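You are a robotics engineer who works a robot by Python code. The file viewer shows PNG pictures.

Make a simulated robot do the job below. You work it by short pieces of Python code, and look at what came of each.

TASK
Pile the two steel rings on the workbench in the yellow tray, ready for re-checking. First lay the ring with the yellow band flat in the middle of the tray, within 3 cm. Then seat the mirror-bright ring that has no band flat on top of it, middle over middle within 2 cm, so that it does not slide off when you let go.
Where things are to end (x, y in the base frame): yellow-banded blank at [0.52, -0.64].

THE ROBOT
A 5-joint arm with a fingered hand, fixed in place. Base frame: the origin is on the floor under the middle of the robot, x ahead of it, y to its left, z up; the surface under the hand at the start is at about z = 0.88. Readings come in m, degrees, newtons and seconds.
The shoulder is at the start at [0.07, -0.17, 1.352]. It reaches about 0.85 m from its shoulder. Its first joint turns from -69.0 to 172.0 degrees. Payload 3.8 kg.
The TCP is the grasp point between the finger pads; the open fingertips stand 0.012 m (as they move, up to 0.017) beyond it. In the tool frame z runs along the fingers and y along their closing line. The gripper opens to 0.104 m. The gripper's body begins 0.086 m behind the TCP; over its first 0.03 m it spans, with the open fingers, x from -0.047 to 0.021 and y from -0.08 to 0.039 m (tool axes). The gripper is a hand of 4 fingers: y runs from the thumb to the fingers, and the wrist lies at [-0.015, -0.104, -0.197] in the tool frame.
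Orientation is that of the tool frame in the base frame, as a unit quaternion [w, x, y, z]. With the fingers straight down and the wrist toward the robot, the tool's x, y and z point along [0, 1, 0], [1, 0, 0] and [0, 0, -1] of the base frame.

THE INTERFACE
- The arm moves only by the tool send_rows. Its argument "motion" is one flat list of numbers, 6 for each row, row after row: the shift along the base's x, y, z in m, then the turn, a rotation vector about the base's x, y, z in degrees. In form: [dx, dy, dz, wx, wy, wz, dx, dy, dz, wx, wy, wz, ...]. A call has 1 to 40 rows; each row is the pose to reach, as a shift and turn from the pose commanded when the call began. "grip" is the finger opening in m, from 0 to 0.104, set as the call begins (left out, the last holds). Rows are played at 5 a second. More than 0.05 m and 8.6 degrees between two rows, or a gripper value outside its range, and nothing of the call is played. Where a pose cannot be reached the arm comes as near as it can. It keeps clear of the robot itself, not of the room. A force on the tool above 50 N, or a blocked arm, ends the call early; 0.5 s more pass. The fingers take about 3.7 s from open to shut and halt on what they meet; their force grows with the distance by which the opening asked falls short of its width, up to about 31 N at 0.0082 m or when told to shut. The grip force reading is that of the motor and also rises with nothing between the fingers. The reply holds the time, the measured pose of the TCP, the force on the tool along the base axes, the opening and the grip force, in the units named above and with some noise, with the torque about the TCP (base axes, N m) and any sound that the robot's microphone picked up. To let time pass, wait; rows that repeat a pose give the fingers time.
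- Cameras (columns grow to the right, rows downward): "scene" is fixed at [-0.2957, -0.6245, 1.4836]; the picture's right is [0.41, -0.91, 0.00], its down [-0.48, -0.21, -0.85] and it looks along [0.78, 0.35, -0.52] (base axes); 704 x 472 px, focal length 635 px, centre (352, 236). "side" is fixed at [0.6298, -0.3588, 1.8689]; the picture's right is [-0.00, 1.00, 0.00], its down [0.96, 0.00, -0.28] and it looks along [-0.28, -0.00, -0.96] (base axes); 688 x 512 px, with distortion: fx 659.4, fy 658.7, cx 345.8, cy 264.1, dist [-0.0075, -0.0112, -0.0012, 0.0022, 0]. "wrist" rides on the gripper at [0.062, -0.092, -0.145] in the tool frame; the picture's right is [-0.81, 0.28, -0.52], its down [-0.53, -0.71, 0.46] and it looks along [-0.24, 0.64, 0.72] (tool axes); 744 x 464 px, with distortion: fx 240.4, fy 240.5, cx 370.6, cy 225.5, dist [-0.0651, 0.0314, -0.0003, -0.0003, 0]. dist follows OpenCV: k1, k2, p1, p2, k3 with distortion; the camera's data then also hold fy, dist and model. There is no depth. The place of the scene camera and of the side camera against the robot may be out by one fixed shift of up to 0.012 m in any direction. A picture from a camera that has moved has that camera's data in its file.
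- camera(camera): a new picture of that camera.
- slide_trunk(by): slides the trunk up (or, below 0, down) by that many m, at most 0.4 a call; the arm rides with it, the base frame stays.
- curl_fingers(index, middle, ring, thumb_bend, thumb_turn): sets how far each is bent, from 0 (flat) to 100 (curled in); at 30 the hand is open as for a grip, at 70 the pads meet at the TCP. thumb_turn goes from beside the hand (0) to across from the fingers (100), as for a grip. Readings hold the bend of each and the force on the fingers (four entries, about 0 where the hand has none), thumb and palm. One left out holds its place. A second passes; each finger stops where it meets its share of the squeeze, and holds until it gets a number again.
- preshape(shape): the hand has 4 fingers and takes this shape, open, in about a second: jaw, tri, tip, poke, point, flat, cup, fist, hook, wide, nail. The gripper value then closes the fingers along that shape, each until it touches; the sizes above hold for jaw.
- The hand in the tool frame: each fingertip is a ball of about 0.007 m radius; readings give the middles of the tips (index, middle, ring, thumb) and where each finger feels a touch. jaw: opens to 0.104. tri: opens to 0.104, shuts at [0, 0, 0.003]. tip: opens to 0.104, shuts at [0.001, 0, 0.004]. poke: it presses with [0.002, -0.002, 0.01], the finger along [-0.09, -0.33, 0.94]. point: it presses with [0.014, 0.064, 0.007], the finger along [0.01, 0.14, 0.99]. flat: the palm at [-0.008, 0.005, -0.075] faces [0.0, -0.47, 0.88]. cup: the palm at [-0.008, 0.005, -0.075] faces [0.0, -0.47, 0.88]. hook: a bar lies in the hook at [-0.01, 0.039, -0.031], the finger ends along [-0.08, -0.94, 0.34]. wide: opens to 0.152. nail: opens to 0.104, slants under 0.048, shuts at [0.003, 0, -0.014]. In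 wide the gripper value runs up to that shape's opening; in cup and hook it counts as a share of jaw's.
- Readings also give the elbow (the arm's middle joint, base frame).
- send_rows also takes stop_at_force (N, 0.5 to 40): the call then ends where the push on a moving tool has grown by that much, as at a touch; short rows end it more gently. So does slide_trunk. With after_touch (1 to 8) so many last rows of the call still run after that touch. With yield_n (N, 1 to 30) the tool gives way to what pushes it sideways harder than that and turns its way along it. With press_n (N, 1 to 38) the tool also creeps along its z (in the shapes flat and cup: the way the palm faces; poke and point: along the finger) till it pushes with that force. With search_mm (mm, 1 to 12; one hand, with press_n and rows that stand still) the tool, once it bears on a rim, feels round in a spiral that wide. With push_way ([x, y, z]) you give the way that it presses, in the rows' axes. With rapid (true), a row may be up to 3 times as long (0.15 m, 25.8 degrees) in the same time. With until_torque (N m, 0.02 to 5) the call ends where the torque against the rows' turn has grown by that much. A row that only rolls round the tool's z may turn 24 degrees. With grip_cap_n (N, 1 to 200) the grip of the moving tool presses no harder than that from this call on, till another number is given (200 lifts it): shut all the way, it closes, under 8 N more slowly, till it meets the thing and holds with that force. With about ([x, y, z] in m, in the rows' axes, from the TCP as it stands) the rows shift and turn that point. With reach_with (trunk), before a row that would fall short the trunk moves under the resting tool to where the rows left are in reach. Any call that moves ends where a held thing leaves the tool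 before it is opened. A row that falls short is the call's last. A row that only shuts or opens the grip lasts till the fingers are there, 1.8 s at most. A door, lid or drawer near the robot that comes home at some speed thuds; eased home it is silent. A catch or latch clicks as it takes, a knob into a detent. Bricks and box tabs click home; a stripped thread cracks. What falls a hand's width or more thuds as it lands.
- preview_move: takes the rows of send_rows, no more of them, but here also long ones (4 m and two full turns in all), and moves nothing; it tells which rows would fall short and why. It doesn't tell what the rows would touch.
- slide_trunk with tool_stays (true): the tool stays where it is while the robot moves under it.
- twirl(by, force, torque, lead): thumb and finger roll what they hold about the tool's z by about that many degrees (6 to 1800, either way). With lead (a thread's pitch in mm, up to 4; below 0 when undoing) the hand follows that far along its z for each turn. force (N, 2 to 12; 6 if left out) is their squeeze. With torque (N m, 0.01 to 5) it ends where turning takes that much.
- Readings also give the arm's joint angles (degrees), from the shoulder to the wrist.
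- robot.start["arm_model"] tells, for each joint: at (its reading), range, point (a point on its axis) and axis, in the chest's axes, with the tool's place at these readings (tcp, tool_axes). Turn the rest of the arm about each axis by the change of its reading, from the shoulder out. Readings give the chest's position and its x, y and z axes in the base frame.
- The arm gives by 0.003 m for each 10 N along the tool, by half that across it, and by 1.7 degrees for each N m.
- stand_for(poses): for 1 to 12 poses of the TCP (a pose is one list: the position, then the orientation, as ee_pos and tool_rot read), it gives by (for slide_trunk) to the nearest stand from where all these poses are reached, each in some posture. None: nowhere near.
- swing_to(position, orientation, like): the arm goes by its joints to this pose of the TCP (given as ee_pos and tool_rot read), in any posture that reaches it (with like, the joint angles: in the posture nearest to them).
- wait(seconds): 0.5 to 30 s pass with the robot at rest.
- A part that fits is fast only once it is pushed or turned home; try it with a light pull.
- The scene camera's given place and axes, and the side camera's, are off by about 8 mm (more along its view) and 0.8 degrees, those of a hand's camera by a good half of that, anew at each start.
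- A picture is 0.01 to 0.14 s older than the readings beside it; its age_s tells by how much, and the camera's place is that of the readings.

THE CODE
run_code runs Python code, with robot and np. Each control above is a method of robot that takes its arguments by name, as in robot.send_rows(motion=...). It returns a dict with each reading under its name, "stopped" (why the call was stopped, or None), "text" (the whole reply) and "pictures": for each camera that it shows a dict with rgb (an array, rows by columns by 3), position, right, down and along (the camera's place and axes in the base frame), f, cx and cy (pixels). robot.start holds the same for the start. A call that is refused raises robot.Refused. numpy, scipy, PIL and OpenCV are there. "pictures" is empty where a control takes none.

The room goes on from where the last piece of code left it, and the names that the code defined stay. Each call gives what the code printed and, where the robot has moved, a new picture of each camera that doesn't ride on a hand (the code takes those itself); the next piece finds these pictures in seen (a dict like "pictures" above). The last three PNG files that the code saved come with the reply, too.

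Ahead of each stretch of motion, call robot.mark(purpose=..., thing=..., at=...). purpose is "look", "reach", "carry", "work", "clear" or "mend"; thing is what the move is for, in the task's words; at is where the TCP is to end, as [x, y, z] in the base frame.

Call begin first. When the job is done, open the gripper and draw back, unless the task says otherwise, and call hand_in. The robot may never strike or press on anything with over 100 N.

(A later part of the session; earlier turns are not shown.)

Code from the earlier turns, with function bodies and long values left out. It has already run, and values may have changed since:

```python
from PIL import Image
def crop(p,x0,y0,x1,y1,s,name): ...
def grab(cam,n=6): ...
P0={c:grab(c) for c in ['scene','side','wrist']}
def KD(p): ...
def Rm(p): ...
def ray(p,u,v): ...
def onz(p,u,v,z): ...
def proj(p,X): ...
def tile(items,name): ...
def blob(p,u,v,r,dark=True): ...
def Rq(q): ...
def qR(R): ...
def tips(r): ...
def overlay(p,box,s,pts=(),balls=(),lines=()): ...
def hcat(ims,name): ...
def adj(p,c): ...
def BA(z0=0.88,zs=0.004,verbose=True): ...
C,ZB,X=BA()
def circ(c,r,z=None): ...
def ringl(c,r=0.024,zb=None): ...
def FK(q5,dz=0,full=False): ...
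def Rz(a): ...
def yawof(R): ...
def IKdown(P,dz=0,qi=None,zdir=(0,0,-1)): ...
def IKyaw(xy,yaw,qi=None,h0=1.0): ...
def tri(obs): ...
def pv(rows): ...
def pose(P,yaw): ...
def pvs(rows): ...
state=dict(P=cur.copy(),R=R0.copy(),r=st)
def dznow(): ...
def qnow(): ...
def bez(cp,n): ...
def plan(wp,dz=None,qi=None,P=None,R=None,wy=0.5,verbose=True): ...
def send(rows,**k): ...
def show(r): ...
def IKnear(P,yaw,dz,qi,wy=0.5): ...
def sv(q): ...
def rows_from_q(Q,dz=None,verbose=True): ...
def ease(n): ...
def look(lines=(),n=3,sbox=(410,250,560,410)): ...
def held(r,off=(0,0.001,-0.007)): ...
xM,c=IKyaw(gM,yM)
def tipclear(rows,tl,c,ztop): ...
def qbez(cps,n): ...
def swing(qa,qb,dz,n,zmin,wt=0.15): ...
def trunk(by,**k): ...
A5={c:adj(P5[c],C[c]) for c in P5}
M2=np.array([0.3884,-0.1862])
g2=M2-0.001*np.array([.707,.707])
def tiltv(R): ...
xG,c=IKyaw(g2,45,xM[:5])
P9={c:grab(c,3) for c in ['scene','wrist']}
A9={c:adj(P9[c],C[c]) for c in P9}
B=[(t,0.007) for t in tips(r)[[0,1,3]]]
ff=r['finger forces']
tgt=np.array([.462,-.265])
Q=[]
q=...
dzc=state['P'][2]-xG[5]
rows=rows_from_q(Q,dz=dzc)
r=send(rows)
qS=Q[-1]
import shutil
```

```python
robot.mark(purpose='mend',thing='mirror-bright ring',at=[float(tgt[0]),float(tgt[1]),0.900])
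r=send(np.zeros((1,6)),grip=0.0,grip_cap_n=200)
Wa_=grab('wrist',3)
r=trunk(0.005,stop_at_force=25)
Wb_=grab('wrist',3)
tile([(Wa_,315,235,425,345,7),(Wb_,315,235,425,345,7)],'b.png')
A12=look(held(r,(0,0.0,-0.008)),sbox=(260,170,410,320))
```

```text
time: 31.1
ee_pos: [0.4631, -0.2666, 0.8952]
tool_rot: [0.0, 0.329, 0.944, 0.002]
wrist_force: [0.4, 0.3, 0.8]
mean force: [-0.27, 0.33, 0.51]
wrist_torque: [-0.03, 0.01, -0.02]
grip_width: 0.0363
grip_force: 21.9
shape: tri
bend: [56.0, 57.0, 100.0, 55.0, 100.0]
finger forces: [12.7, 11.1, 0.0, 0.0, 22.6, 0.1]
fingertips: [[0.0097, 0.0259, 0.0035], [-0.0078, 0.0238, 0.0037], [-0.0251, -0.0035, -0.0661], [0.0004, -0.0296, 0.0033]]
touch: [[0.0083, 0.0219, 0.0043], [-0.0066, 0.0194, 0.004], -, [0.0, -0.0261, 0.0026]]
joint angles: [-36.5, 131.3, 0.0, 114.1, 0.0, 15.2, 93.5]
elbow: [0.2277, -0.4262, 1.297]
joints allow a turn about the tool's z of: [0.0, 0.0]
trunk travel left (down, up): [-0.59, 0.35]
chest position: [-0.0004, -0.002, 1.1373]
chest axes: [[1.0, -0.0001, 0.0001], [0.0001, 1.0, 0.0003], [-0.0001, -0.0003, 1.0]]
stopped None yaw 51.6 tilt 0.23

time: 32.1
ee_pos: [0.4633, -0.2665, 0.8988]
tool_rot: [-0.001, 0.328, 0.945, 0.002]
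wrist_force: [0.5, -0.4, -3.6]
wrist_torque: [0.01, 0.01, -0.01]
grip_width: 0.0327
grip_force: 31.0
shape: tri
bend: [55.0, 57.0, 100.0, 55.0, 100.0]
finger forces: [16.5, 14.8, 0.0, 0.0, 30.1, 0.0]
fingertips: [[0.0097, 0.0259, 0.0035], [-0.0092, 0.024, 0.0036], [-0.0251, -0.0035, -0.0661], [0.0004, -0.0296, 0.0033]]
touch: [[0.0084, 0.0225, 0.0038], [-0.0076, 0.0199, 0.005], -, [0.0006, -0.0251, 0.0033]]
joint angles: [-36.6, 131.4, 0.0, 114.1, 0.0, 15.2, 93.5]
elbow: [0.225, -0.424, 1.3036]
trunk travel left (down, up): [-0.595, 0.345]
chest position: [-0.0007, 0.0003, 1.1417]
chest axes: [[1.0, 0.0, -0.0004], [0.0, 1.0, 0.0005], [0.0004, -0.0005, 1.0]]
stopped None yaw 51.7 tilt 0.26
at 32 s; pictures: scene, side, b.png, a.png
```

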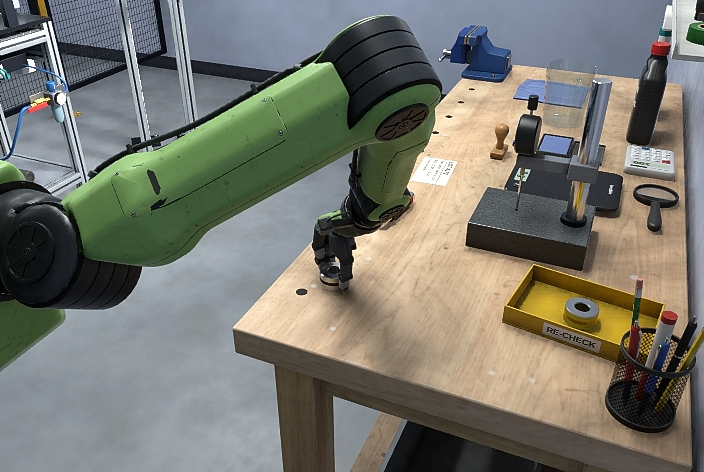

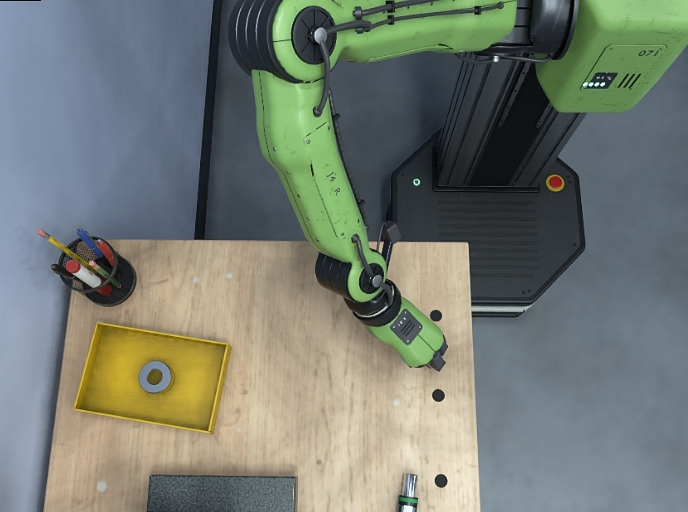

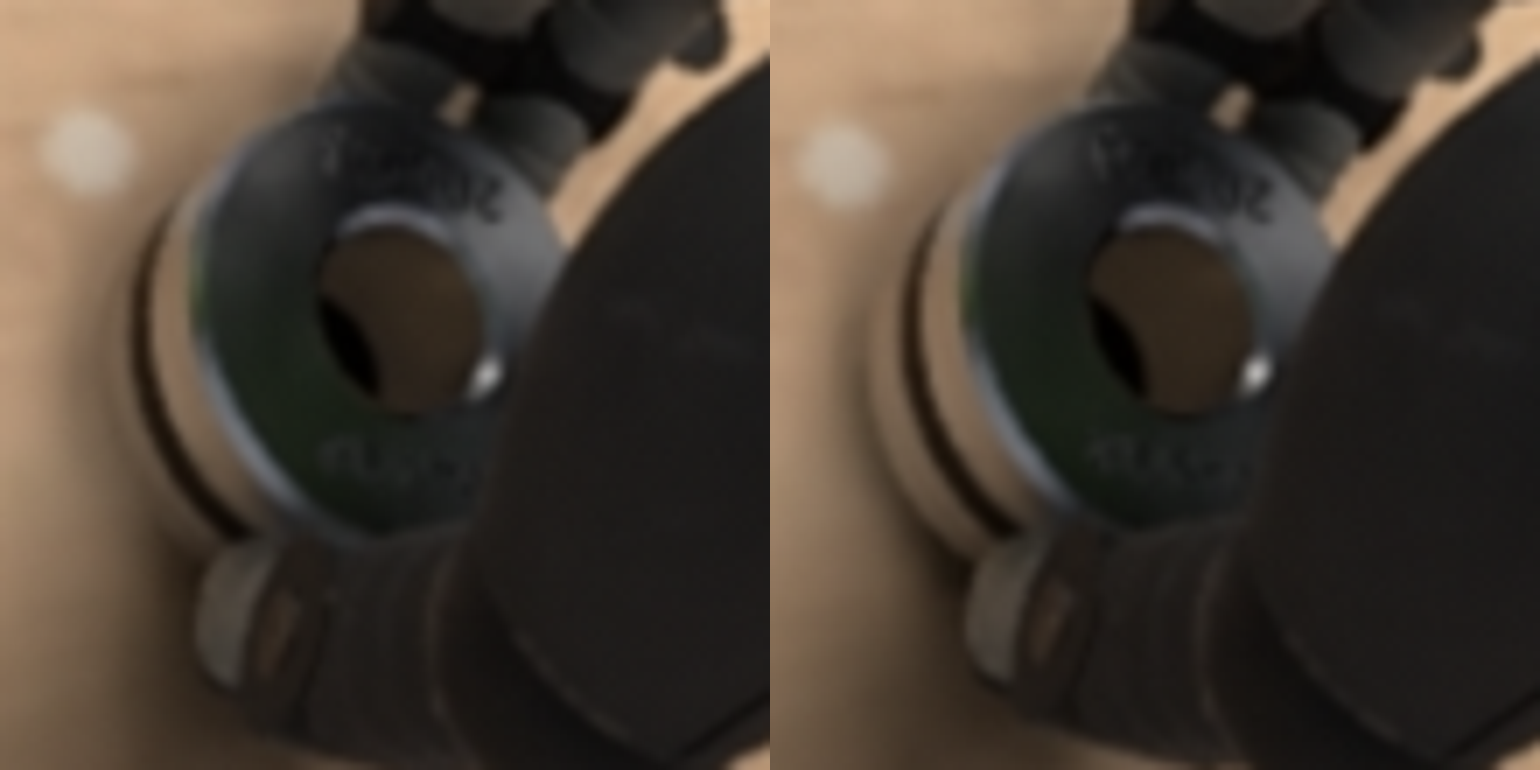

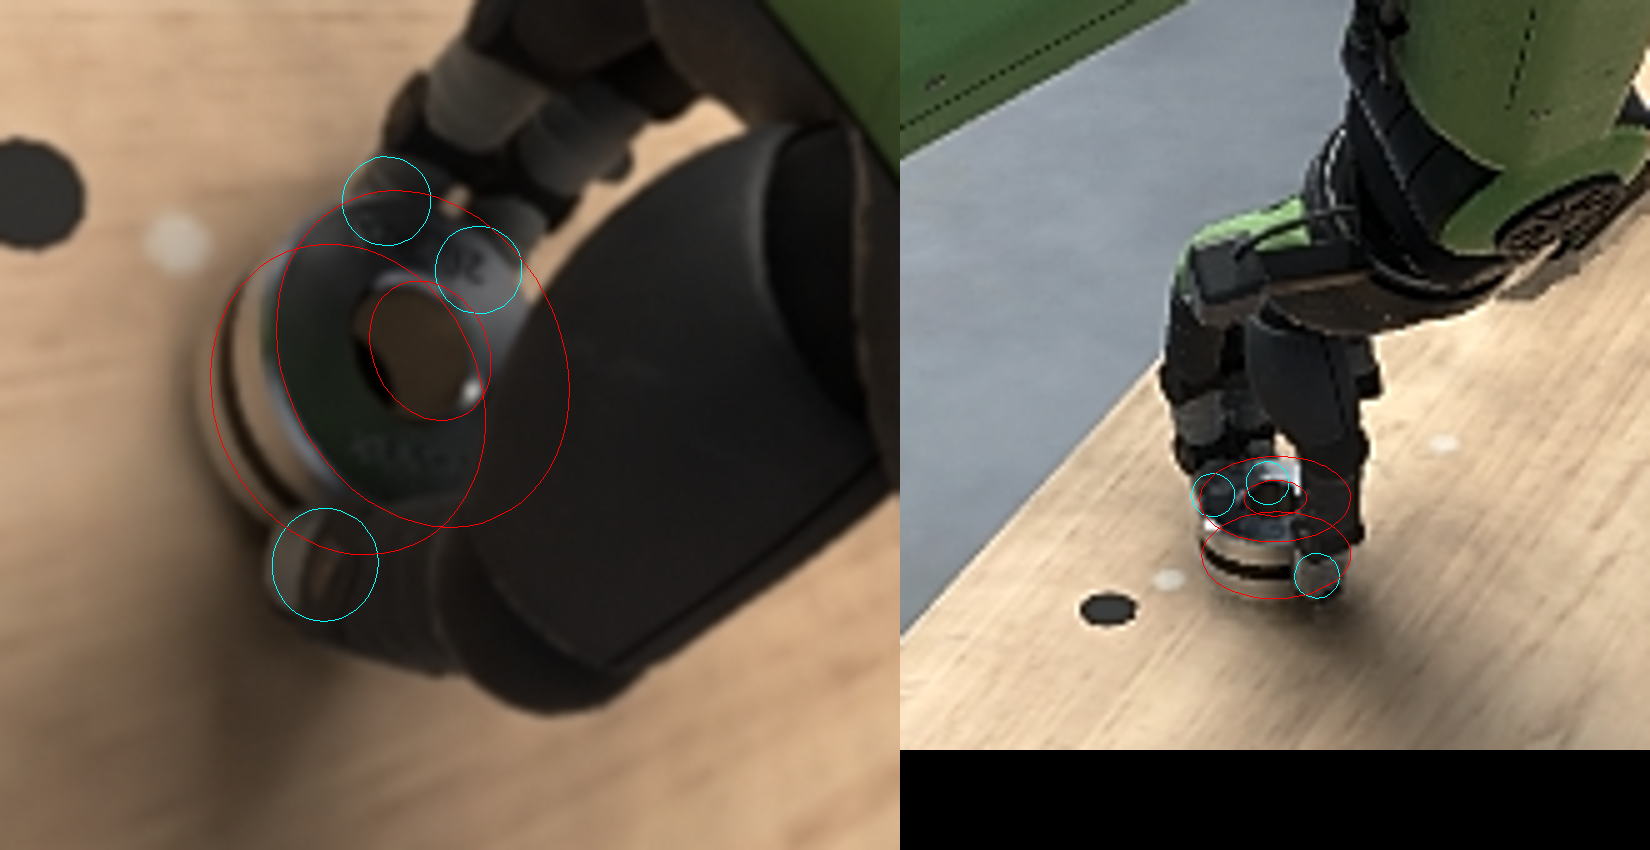

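```python
robot.mark(purpose='carry',thing='mirror-bright ring',at=[0.521,-0.6415,0.921])
r=trunk(0.05,stop_at_force=25)
Wc_=grab('wrist',3)
tile([(Wb_,315,235,425,345,7),(Wc_,315,235,425,345,7)],'b.png')
Ytop=tri([(A5['scene'],555+326/12,285+266/12),(A5['side'],125+(1077-720)/12,348+344/12)]);print('yellow top',Ytop)
xT3,c=IKyaw([0.5208,-0.6408],-10);print(xT3,dznow())
Q=swing(qS,xT3[:5],dznow(),22,0.945,0.3)
rows=rows_from_q(Q);print(pvs(rows))
```

```text
time: 35.9
ee_pos: [0.4627, -0.2658, 0.9509]
tool_rot: [-0.001, 0.328, 0.945, 0.003]
wrist_force: [-0.4, -0.3, -2.4]
wrist_torque: [-0.03, 0.02, 0.01]
grip_width: 0.0325
grip_force: 30.6
shape: tri
bend: [55.0, 57.0, 100.0, 55.0, 100.0]
finger forces: [16.6, 14.8, 0.1, 0.0, 30.1, 0.0]
fingertips: [[0.0097, 0.0259, 0.0035], [-0.0092, 0.024, 0.0036], [-0.0251, -0.0035, -0.0661], [0.0004, -0.0296, 0.0033]]
touch: [[0.008, 0.0218, 0.0043], [-0.0079, 0.0202, 0.0042], -, [0.0003, -0.0253, 0.0024]]
joint angles: [-36.6, 131.2, 0.0, 114.2, 0.0, 15.0, 93.3]
elbow: [0.2265, -0.4242, 1.3565]
trunk travel left (down, up): [-0.645, 0.295]
chest position: [-0.001, -0.0005, 1.1918]
chest axes: [[1.0, 0.0, -0.0002], [0.0, 1.0, 0.0003], [0.0002, -0.0003, 1.0]]
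stopped None yaw 51.7 tilt 0.36

yellow top [ 0.52073752 -0.63917352  0.90684203]
[-56.73363216 118.76688522  52.92913037  30.23444774 126.96466103
   1.09673358] -0.15989999999999993
[ 0.4632 -0.2667  0.9478] yaw 51.5 tilt 0.2 step 0.002 0.3 [-37. 131. 114.  15.  93.] wrist [ 0.41  -0.358  1.145]
[ 0.4667 -0.2718  0.9474] yaw 50.7 tilt 0.4 step 0.006 0.8 [-37. 131. 113.  16.  94.] wrist [ 0.412 -0.363  1.144]
[ 0.4723 -0.2804  0.9467] yaw 49.4 tilt 0.6 step 0.010 1.3 [-37. 130. 111.  16.  94.] wrist [ 0.416 -0.372  1.143]
[ 0.4797 -0.2926  0.946 ] yaw 47.7 tilt 1.0 step 0.014 1.8 [-38. 129. 109.  18.  95.] wrist [ 0.42  -0.383  1.142]
[ 0.4883 -0.3084  0.9454] yaw 45.4 tilt 1.4 step 0.018 2.3 [-38. 128. 106.  19.  96.] wrist [ 0.426 -0.398  1.14 ]
[ 0.4977 -0.3277  0.9449] yaw 42.7 tilt 1.7 step 0.021 2.7 [-39. 127. 102.  21.  97.] wrist [ 0.431 -0.415  1.14 ]
[ 0.5073 -0.3502  0.9449] yaw 39.6 tilt 2.0 step 0.024 3.1 [-40. 126.  98.  23.  98.] wrist [ 0.436 -0.435  1.139]
[ 0.5163 -0.3755  0.9453] yaw 36.1 tilt 2.3 step 0.027 3.5 [-41. 125.  94.  25. 100.] wrist [ 0.44  -0.457  1.139]
[ 0.5242 -0.4027  0.9463] yaw 32.3 tilt 2.4 step 0.028 3.8 [-42. 124.  89.  27. 102.] wrist [ 0.443 -0.479  1.14 ]
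[ 0.5307 -0.4312  0.9477] yaw 28.1 tilt 2.4 step 0.029 4.1 [-43. 123.  84.  28. 104.] wrist [ 0.445 -0.502  1.142]
[ 0.5354 -0.46    0.9493] yaw 23.8 tilt 2.4 step 0.029 4.3 [-44. 123.  79.  30. 106.] wrist [ 0.446 -0.524  1.144]
[ 0.5384 -0.4882  0.9507] yaw 19.4 tilt 2.3 step 0.028 4.4 [-46. 122.  75.  31. 109.] wrist [ 0.444 -0.545  1.146]
[ 0.5397 -0.5152  0.9518] yaw 14.9 tilt 2.1 step 0.027 4.5 [-47. 122.  70.  32. 111.] wrist [ 0.442 -0.564  1.147]
[ 0.5394 -0.5402  0.952 ] yaw 10.5 tilt 1.9 step 0.025 4.4 [-48. 121.  66.  33. 114.] wrist [ 0.439 -0.581  1.148]
[ 0.5379 -0.563   0.9514] yaw 6.3 tilt 1.6 step 0.023 4.2 [-50. 121.  63.  33. 117.] wrist [ 0.435 -0.595  1.148]
[ 0.5354 -0.5831  0.9497] yaw 2.4 tilt 1.3 step 0.020 3.9 [-51. 120.  60.  33. 119.] wrist [ 0.431 -0.607  1.146]
[ 0.5323 -0.6004  0.9473] yaw -1.2 tilt 1.0 step 0.018 3.6 [-53. 120.  58.  32. 121.] wrist [ 0.427 -0.617  1.144]
[ 0.5289 -0.6148  0.9444] yaw -4.2 tilt 0.7 step 0.015 3.1 [-54. 119.  56.  32. 123.] wrist [ 0.424 -0.624  1.142]
[ 0.5258 -0.6261  0.9415] yaw -6.7 tilt 0.4 step 0.012 2.5 [-55. 119.  55.  31. 125.] wrist [ 0.42  -0.63   1.139]
[ 0.5231 -0.6342  0.9391] yaw -8.5 tilt 0.2 step 0.009 1.8 [-56. 119.  54.  31. 126.] wrist [ 0.418 -0.634  1.136]
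[ 0.5214 -0.6392  0.9374] yaw -9.6 tilt 0.1 step 0.005 1.1 [-57. 119.  53.  30. 127.] wrist [ 0.416 -0.637  1.135]
[ 0.5208 -0.6408  0.9368] yaw -10.0 tilt 0.0 step 0.002 0.4 [-57. 119.  53.  30. 127.] wrist [ 0.415 -0.637  1.134]
every row is in reach
at 36 s; pictures: scene, side, b.png
```

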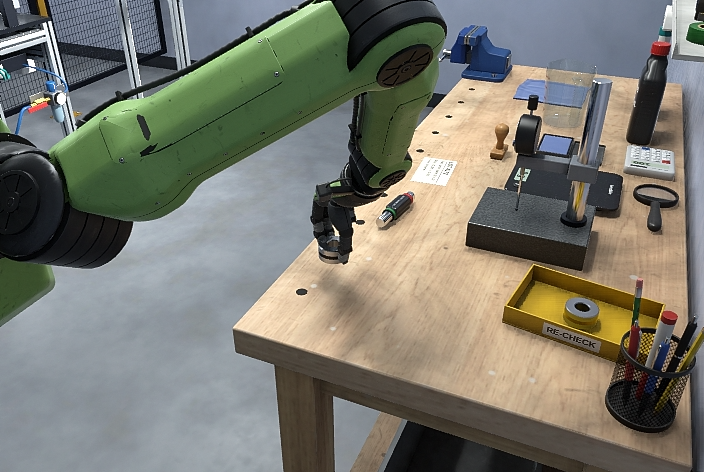

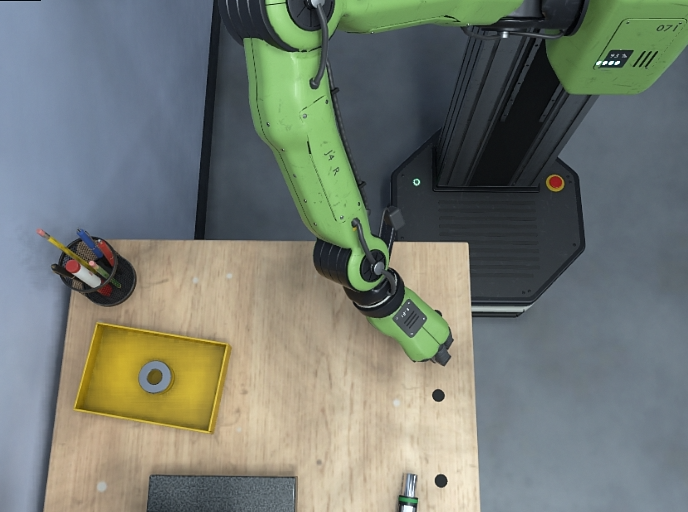

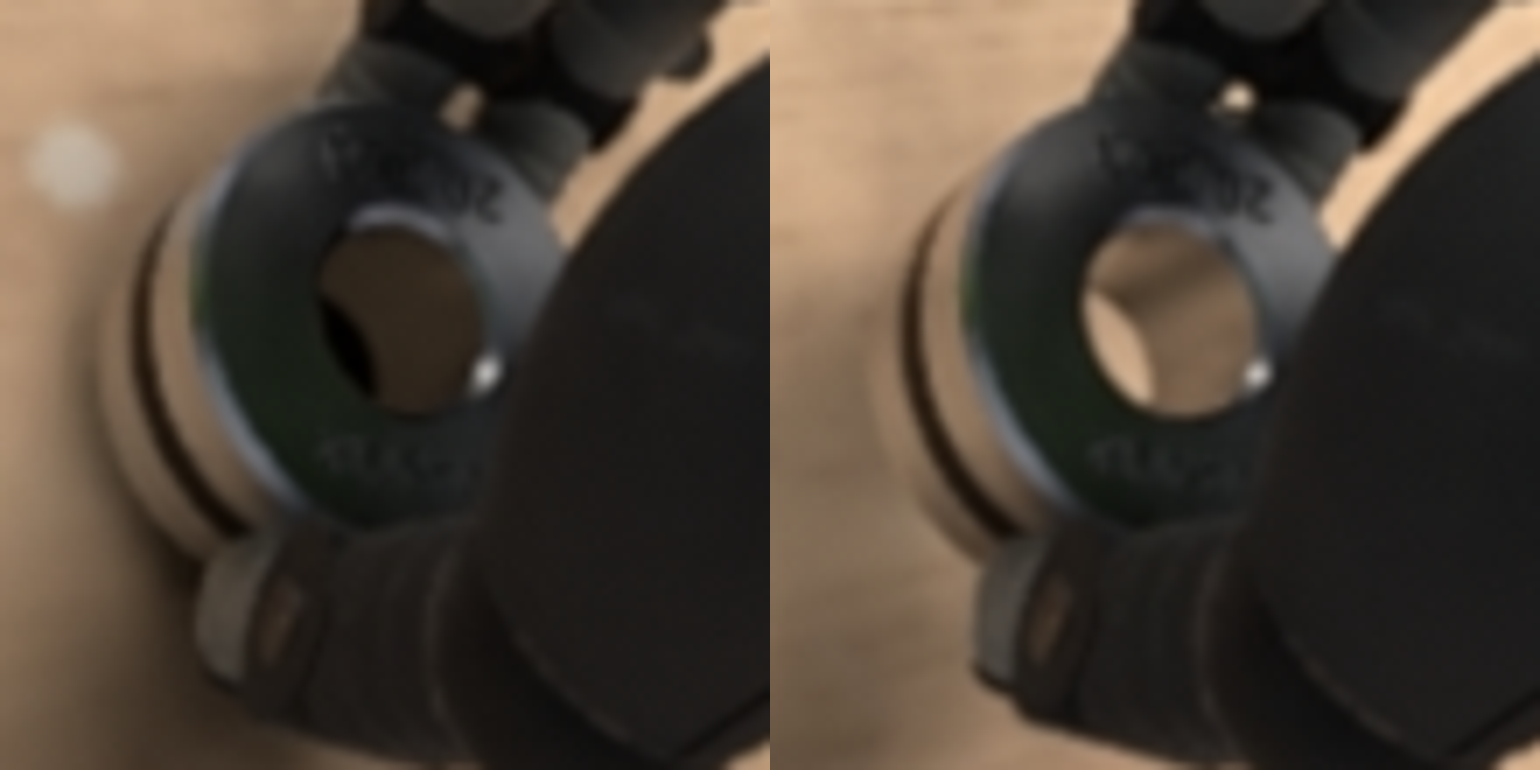

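```python
r=send(rows)
Wd_=grab('wrist',3)
tile([(Wc_,315,235,425,345,7),(Wd_,315,235,425,345,7)],'b.png')
A13=look(held(r,(0.001,-0.001,-0.008)),sbox=(520,200,680,370))
zt=r['ee_pos'][2]+0.008
L=ringl([Ytop[0],Ytop[1],zt],zb=zt-.0225)
hcat([overlay(A13['scene'],(550,265,620,335),10,lines=L),overlay(A13['side'],(115,340,185,410),10,lines=L)],'c.png')
```

```text
time: 41.3
ee_pos: [0.5231, -0.6416, 0.938]
tool_rot: [0.002, 0.765, 0.644, -0.001]
wrist_force: [-0.2, -0.1, -3.3]
wrist_torque: [0.0, -0.04, 0.0]
grip_width: 0.0326
grip_force: 30.9
shape: tri
bend: [55.0, 57.0, 100.0, 55.0, 100.0]
finger forces: [16.7, 15.2, 0.0, 0.0, 30.5, 0.0]
fingertips: [[0.0097, 0.0259, 0.0035], [-0.0092, 0.024, 0.0036], [-0.0251, -0.0035, -0.0661], [0.0004, -0.0296, 0.0033]]
touch: [[0.0078, 0.0219, 0.0039], [-0.008, 0.0213, 0.0041], -, [0.0002, -0.0246, 0.0033]]
joint angles: [-56.6, 118.8, 0.0, 53.1, 0.0, 30.1, 126.7]
elbow: [0.2216, -0.4685, 1.2597]
joints allow a turn about the tool's z of: [0.0, 0.0]
trunk travel left (down, up): [-0.645, 0.295]
chest position: [-0.0009, -0.0009, 1.1918]
chest axes: [[1.0, 0.0, -0.0003], [0.0, 1.0, 0.0007], [0.0003, -0.0007, 1.0]]
stopped None yaw -9.8 tilt 0.26
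at 41 s; pictures: scene, side, b.png, a.png, c.png
```

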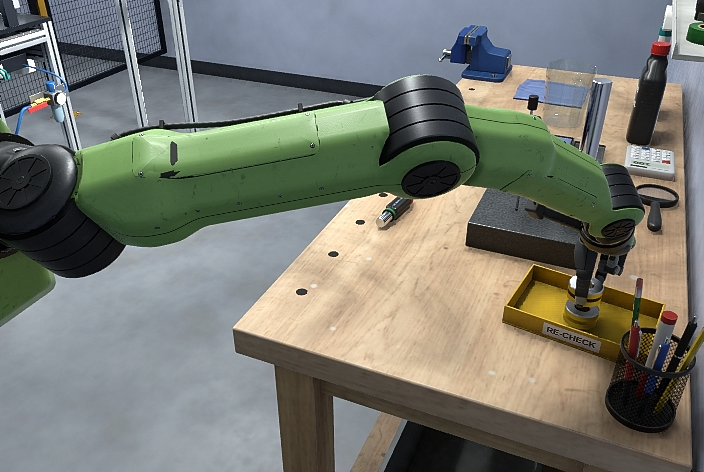

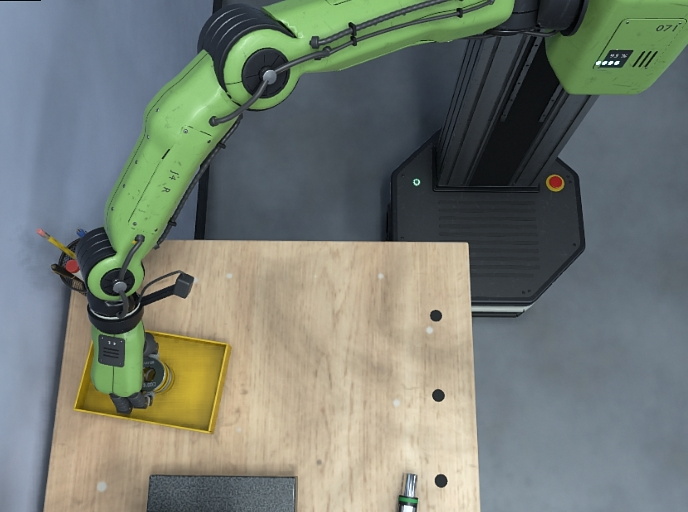

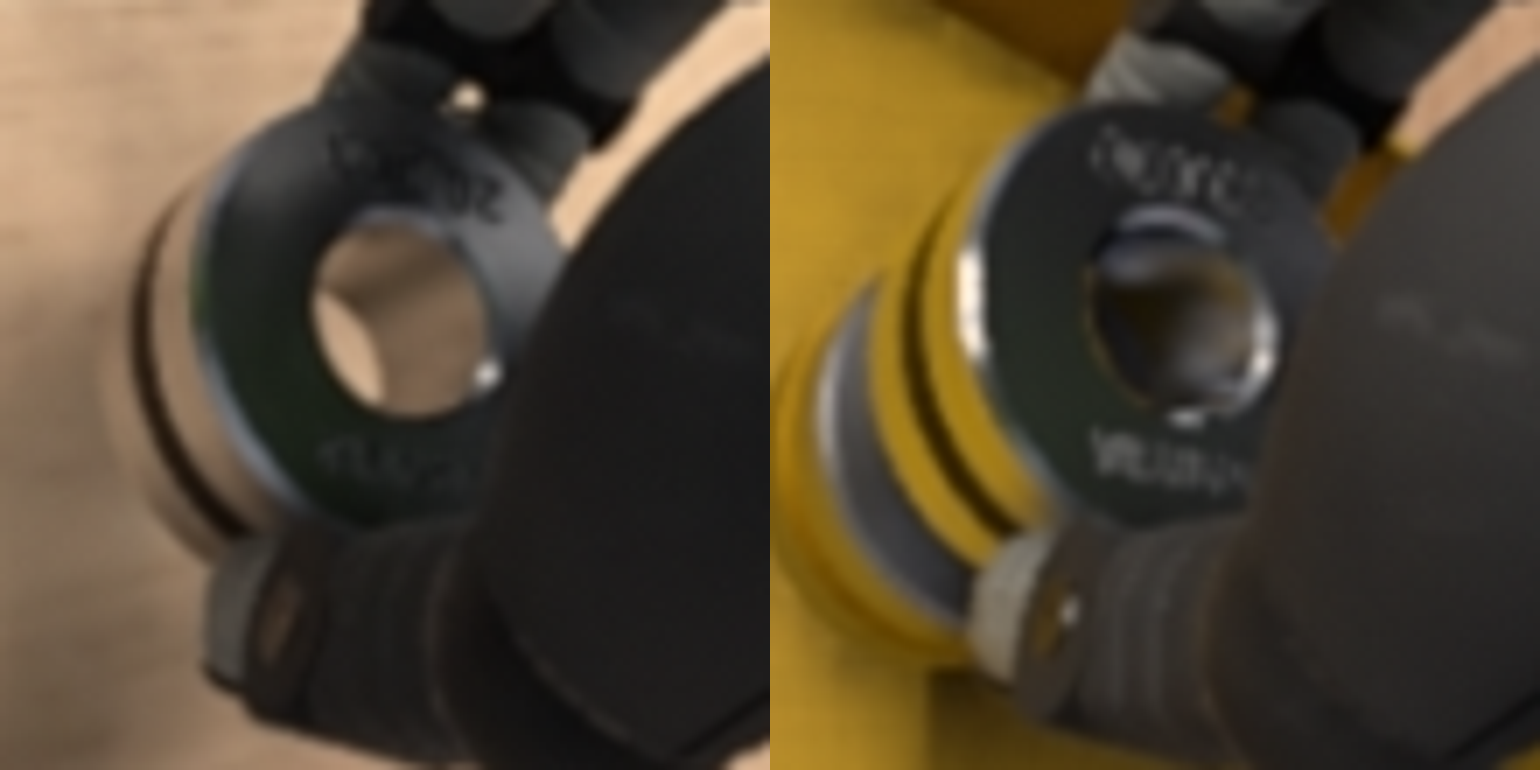

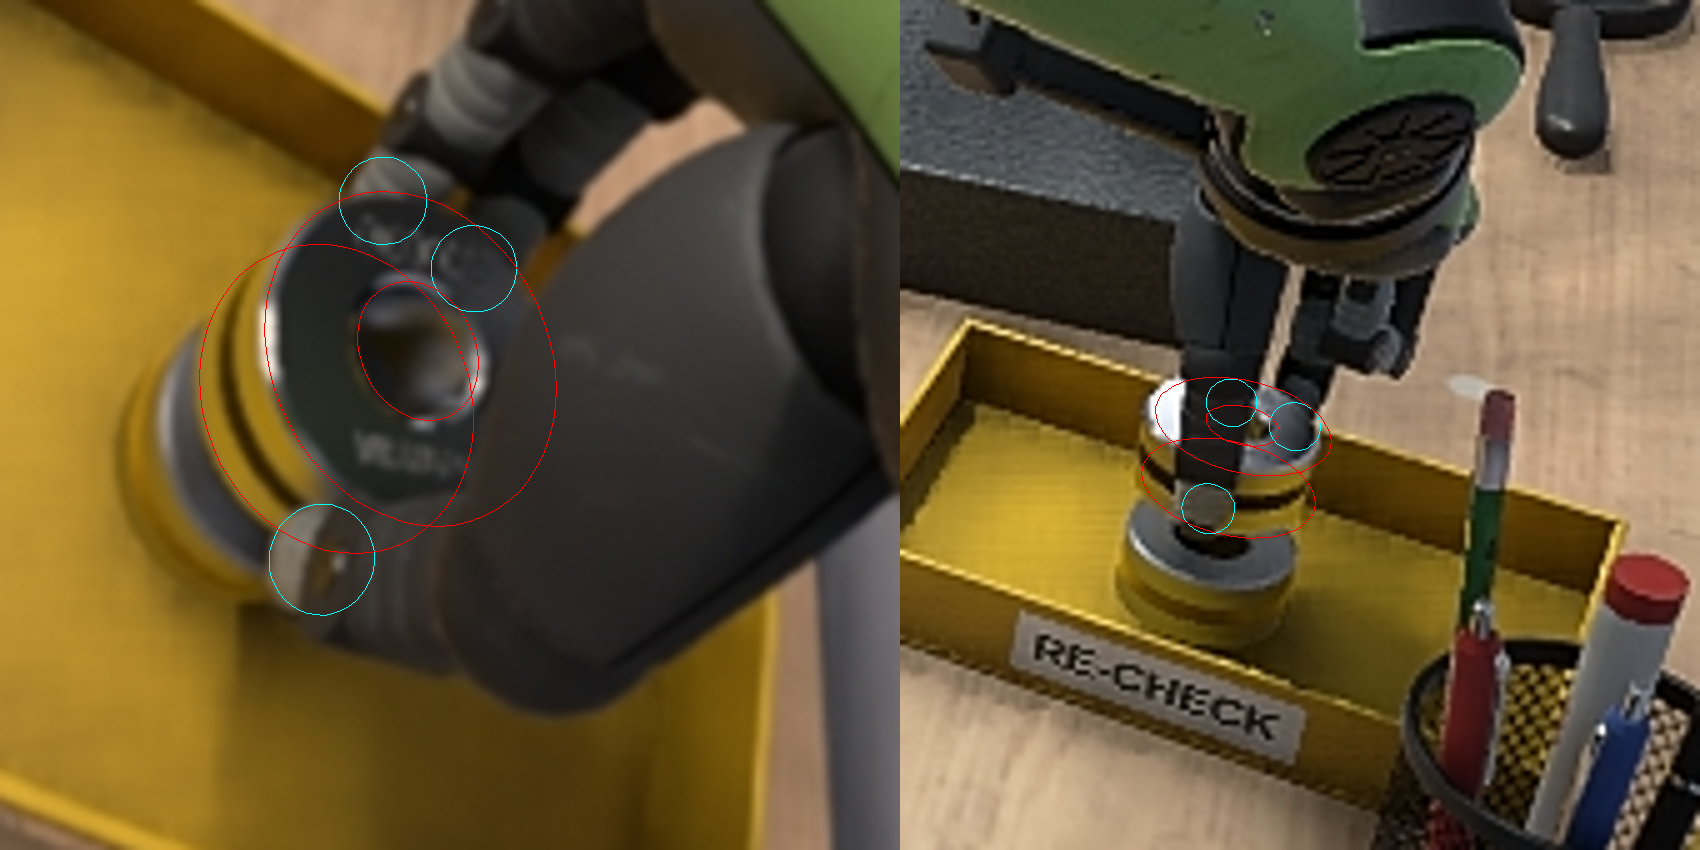

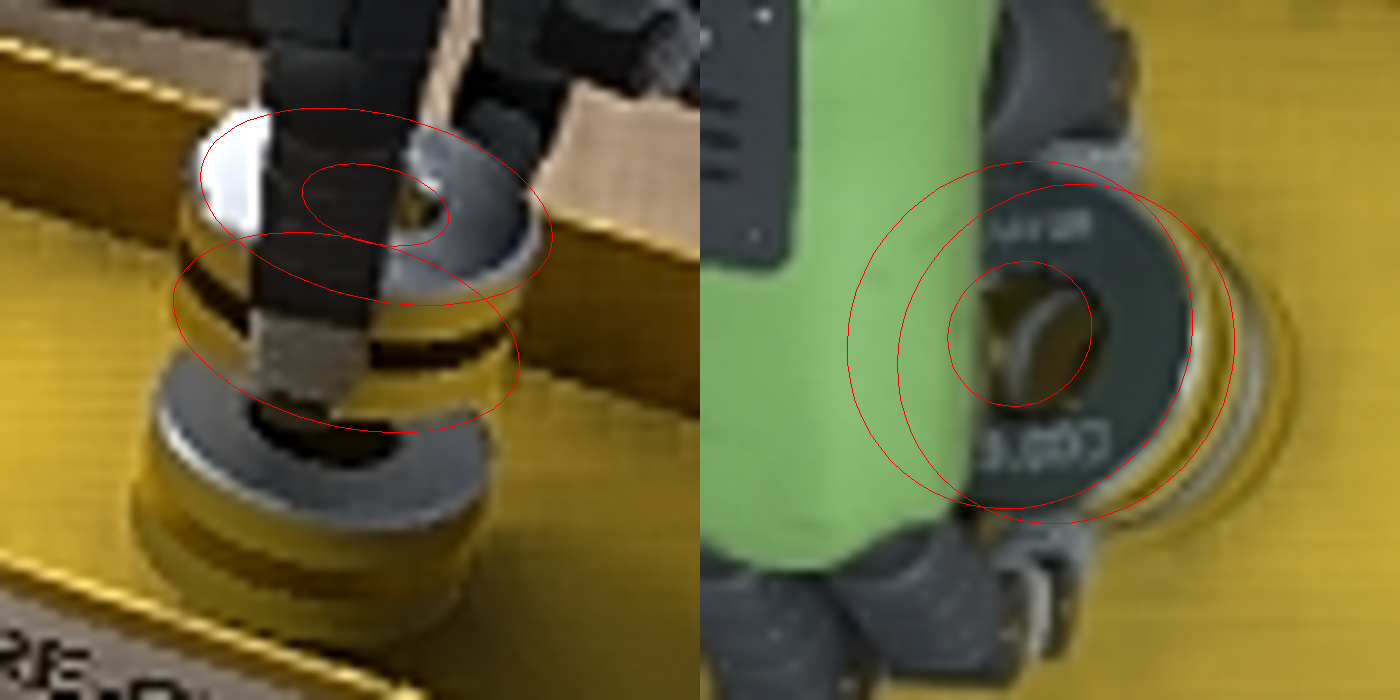

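```python
r=trunk(-0.019,stop_at_force=3)
We_=grab('wrist',3)
tile([(Wd_,305,235,425,355,6),(We_,305,235,425,355,6)],'b.png')
A14={c:adj(grab(c,3),C[c]) for c in ('scene','side')}
L=ringl([Ytop[0],Ytop[1],Ytop[2]+.0225],zb=Ytop[2])
hcat([overlay(A14['scene'],(550,265,620,335),10,lines=L),overlay(A14['side'],(115,340,185,410),10,lines=L)],'c.png')
```

```text
time: 43.2
ee_pos: [0.5215, -0.6415, 0.9211]
tool_rot: [-0.002, 0.765, 0.644, 0.002]
wrist_force: [0.4, -0.4, -2.5]
wrist_torque: [-0.04, -0.04, 0.01]
grip_width: 0.0324
grip_force: 30.5
shape: tri
bend: [55.0, 57.0, 100.0, 55.0, 100.0]
finger forces: [16.7, 15.3, 0.0, 0.0, 30.5, 0.0]
fingertips: [[0.0097, 0.0259, 0.0035], [-0.0092, 0.024, 0.0036], [-0.0251, -0.0035, -0.0661], [0.0004, -0.0296, 0.0033]]
touch: [[0.0082, 0.0225, 0.0046], [-0.0084, 0.0209, 0.0039], -, [-0.0009, -0.0248, 0.0031]]
joint angles: [-56.5, 118.9, 0.0, 52.4, 0.0, 31.2, 127.1]
elbow: [0.2244, -0.4665, 1.2389]
trunk travel left (down, up): [-0.628, 0.312]
chest position: [-0.0004, -0.0006, 1.1732]
chest axes: [[1.0, 0.0, -0.0002], [0.0, 1.0, 0.0004], [0.0002, -0.0004, 1.0]]
stopped: the force on the tool changed by as much as was asked; the commanded pose is now the measured one
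stopped the force on the tool changed by as much as was asked; the commanded pose is now the measured one yaw -9.8 tilt 0.32
at 43 s; pictures: scene, side, b.png, c.png
```

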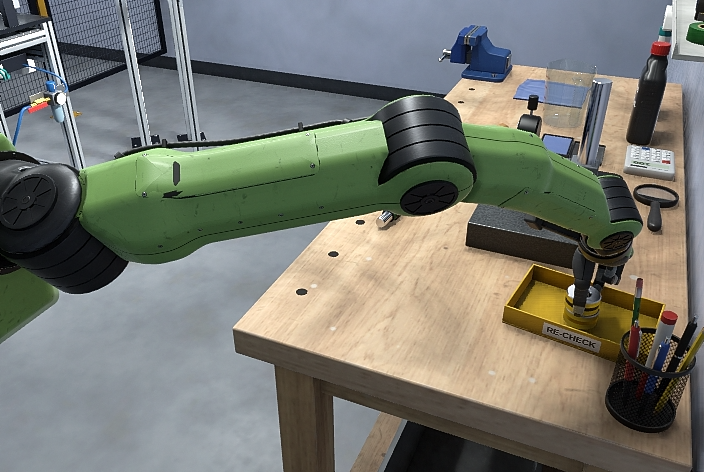

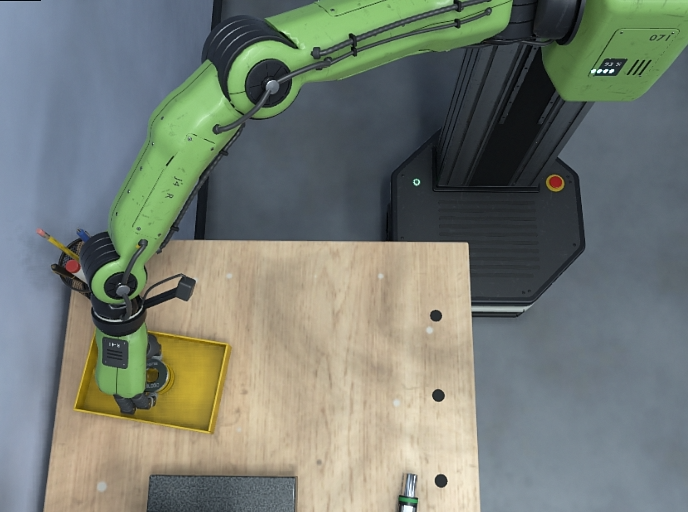

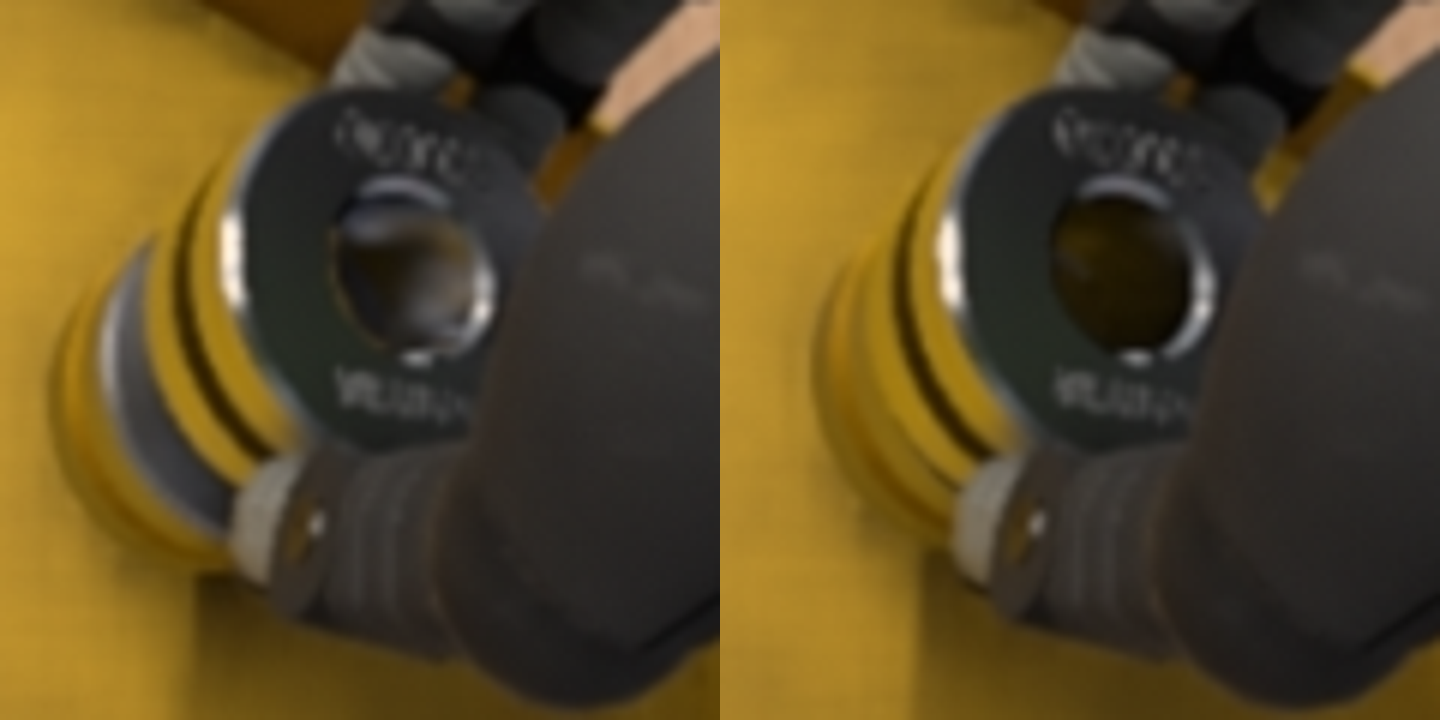

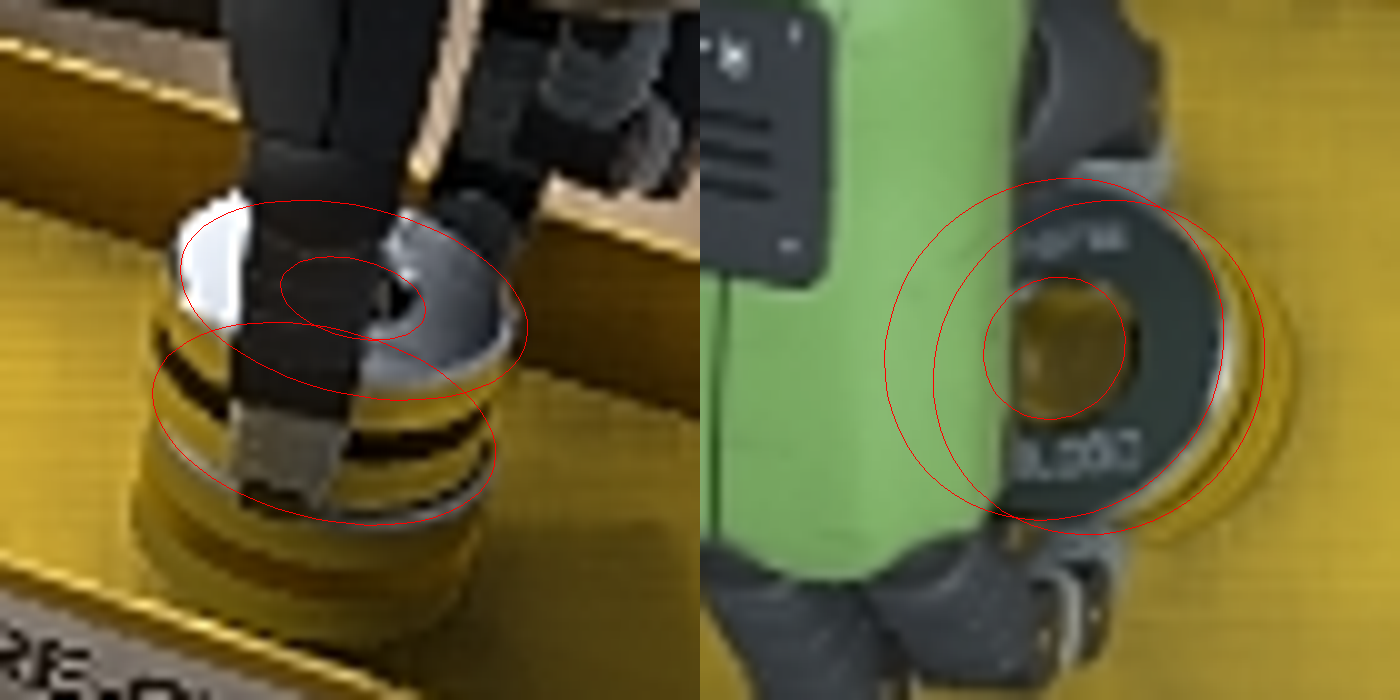

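```python
robot.mark(purpose='clear',thing='mirror-bright ring',at=[0.5215,-0.6415,1.06])
r=send(np.zeros((1,6)),grip=0.068)
Wf_=grab('wrist',3)
tile([(We_,300,220,440,365,5),(Wf_,300,220,440,365,5)],'b.png')
A15={c:adj(grab(c,3),C[c]) for c in ('scene','side')}
hcat([overlay(A15['scene'],(550,265,620,335),10,lines=L),overlay(A15['side'],(115,340,185,410),10,lines=L)],'c.png')
```

```text
time: 44.6
ee_pos: [0.5213, -0.6411, 0.9206]
tool_rot: [-0.003, 0.764, 0.645, 0.001]
wrist_force: [-0.2, 0.3, -0.4]
mean force: [0.19, 0.14, -0.36]
wrist_torque: [0.03, 0.0, 0.01]
grip_width: 0.07
grip_force: 0.1
shape: tri
bend: [43.0, 44.0, 95.0, 43.0, 99.0]
finger forces: [0.1, 0.0, 0.0, 0.0, 0.0, 0.0]
fingertips: [[0.0094, 0.0408, 0.0047], [-0.0097, 0.0408, 0.0046], [-0.0251, -0.0074, -0.0559], [0.0001, -0.0427, 0.0033]]
joint angles: [-56.6, 118.9, 0.0, 52.4, 0.0, 31.2, 127.1]
elbow: [0.2244, -0.4665, 1.2389]
joints allow a turn about the tool's z of: [0.0, 0.0]
trunk travel left (down, up): [-0.628, 0.312]
chest position: [-0.0005, -0.0005, 1.1732]
chest axes: [[1.0, 0.0, -0.0001], [0.0, 1.0, 0.0003], [0.0001, -0.0003, 1.0]]
stopped None yaw -9.7 tilt 0.36
at 45 s; pictures: scene, side, b.png, c.png
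```

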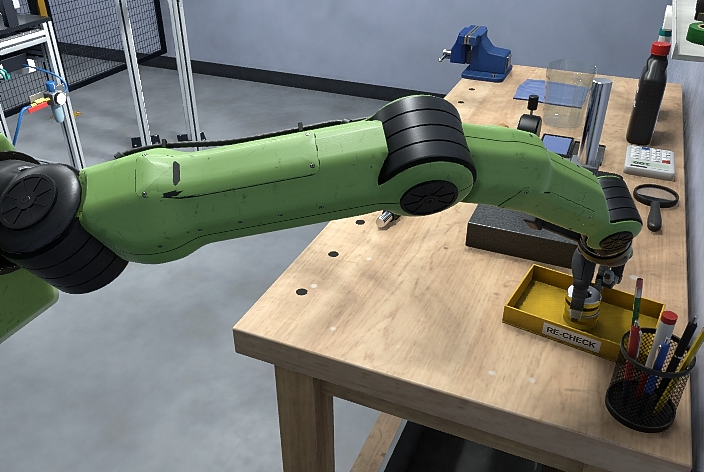

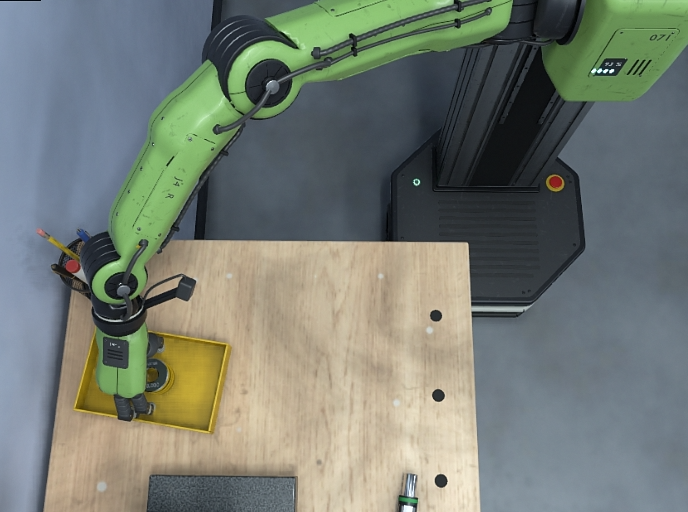

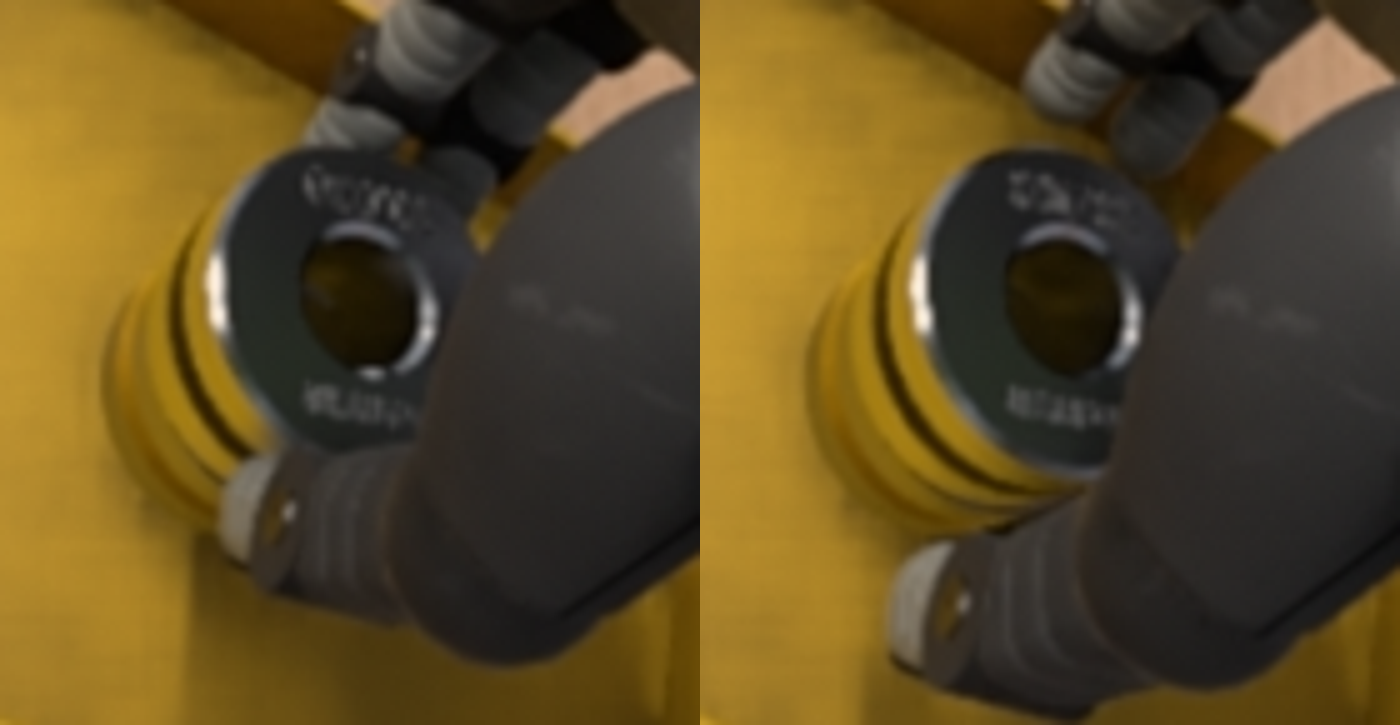

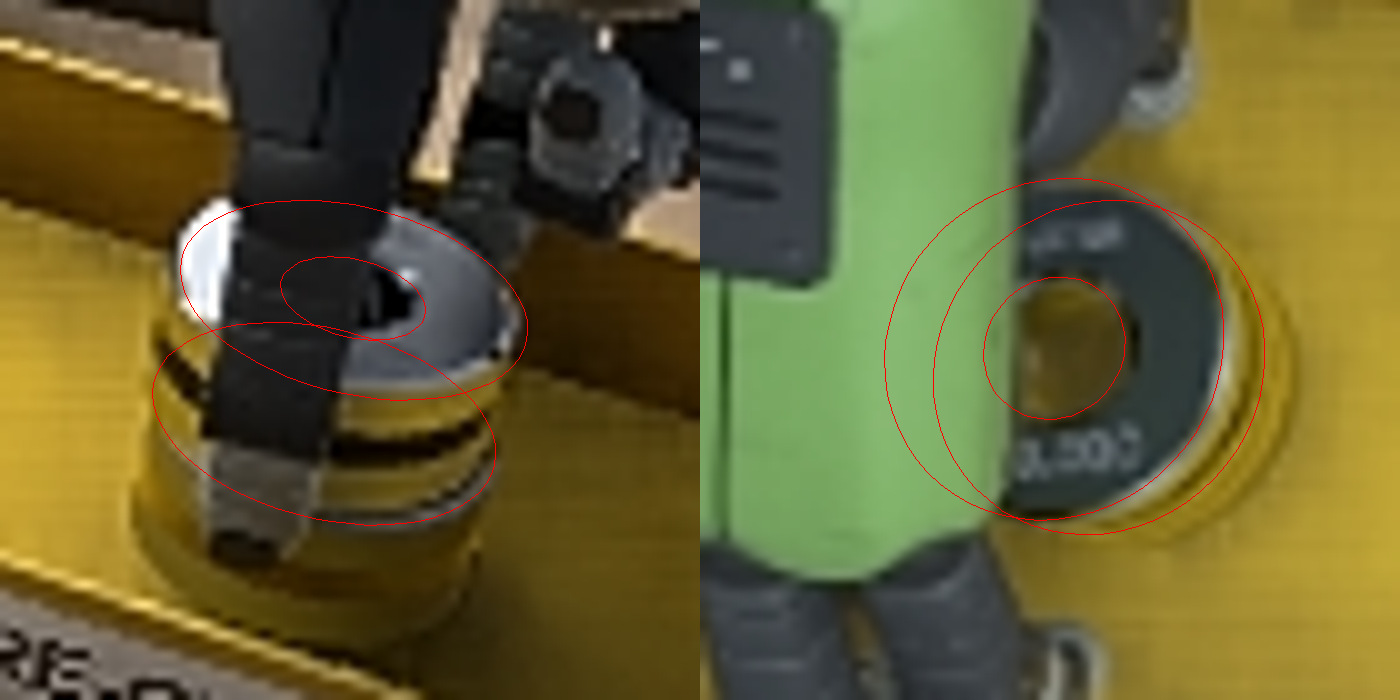

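```python
r=trunk(0.14)
PF={c:grab(c,5) for c in ('scene','side','wrist')};AF={c:adj(PF[c],C[c]) for c in PF}
L2=L+[circ(Ytop,.024,Ytop[2]-.0225)]
hcat([overlay(AF['scene'],(550,270,620,340),10,lines=L2),overlay(AF['side'],(115,340,185,410),10,lines=L2)],'a.png')
hcat([overlay(AF['wrist'],(220,220,440,420),5,lines=L2)],'b.png')
hcat([Image.fromarray(np.clip(np.abs(PF[c]['rgb'].astype(int)-P0[c]['rgb'].astype(int))*3,0,255).astype(np.uint8)) for c in('scene','side')],'c.png')
```

```text
time: 46.8
ee_pos: [0.5215, -0.6419, 1.0615]
tool_rot: [-0.002, 0.765, 0.644, 0.0]
wrist_force: [0.3, 0.0, 0.4]
wrist_torque: [0.0, 0.0, 0.01]
grip_width: 0.07
grip_force: 0.1
shape: tri
bend: [43.0, 44.0, 95.0, 43.0, 99.0]
finger forces: [0.0, 0.0, 0.0, 0.0, 0.1, 0.1]
fingertips: [[0.0094, 0.0408, 0.0047], [-0.0097, 0.0408, 0.0046], [-0.0244, -0.0061, -0.0556], [0.0001, -0.0427, 0.0033]]
joint angles: [-56.7, 118.9, 0.0, 52.6, 0.0, 30.8, 127.1]
elbow: [0.2253, -0.4668, 1.3793]
trunk travel left (down, up): [-0.768, 0.172]
chest position: [0.0006, -0.0003, 1.3154]
chest axes: [[1.0, 0.0, -0.0002], [0.0, 1.0, 0.0007], [0.0002, -0.0007, 1.0]]
stopped None yaw -9.8 tilt 0.23
at 47 s; pictures: scene, side, a.png, b.png, c.png
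```

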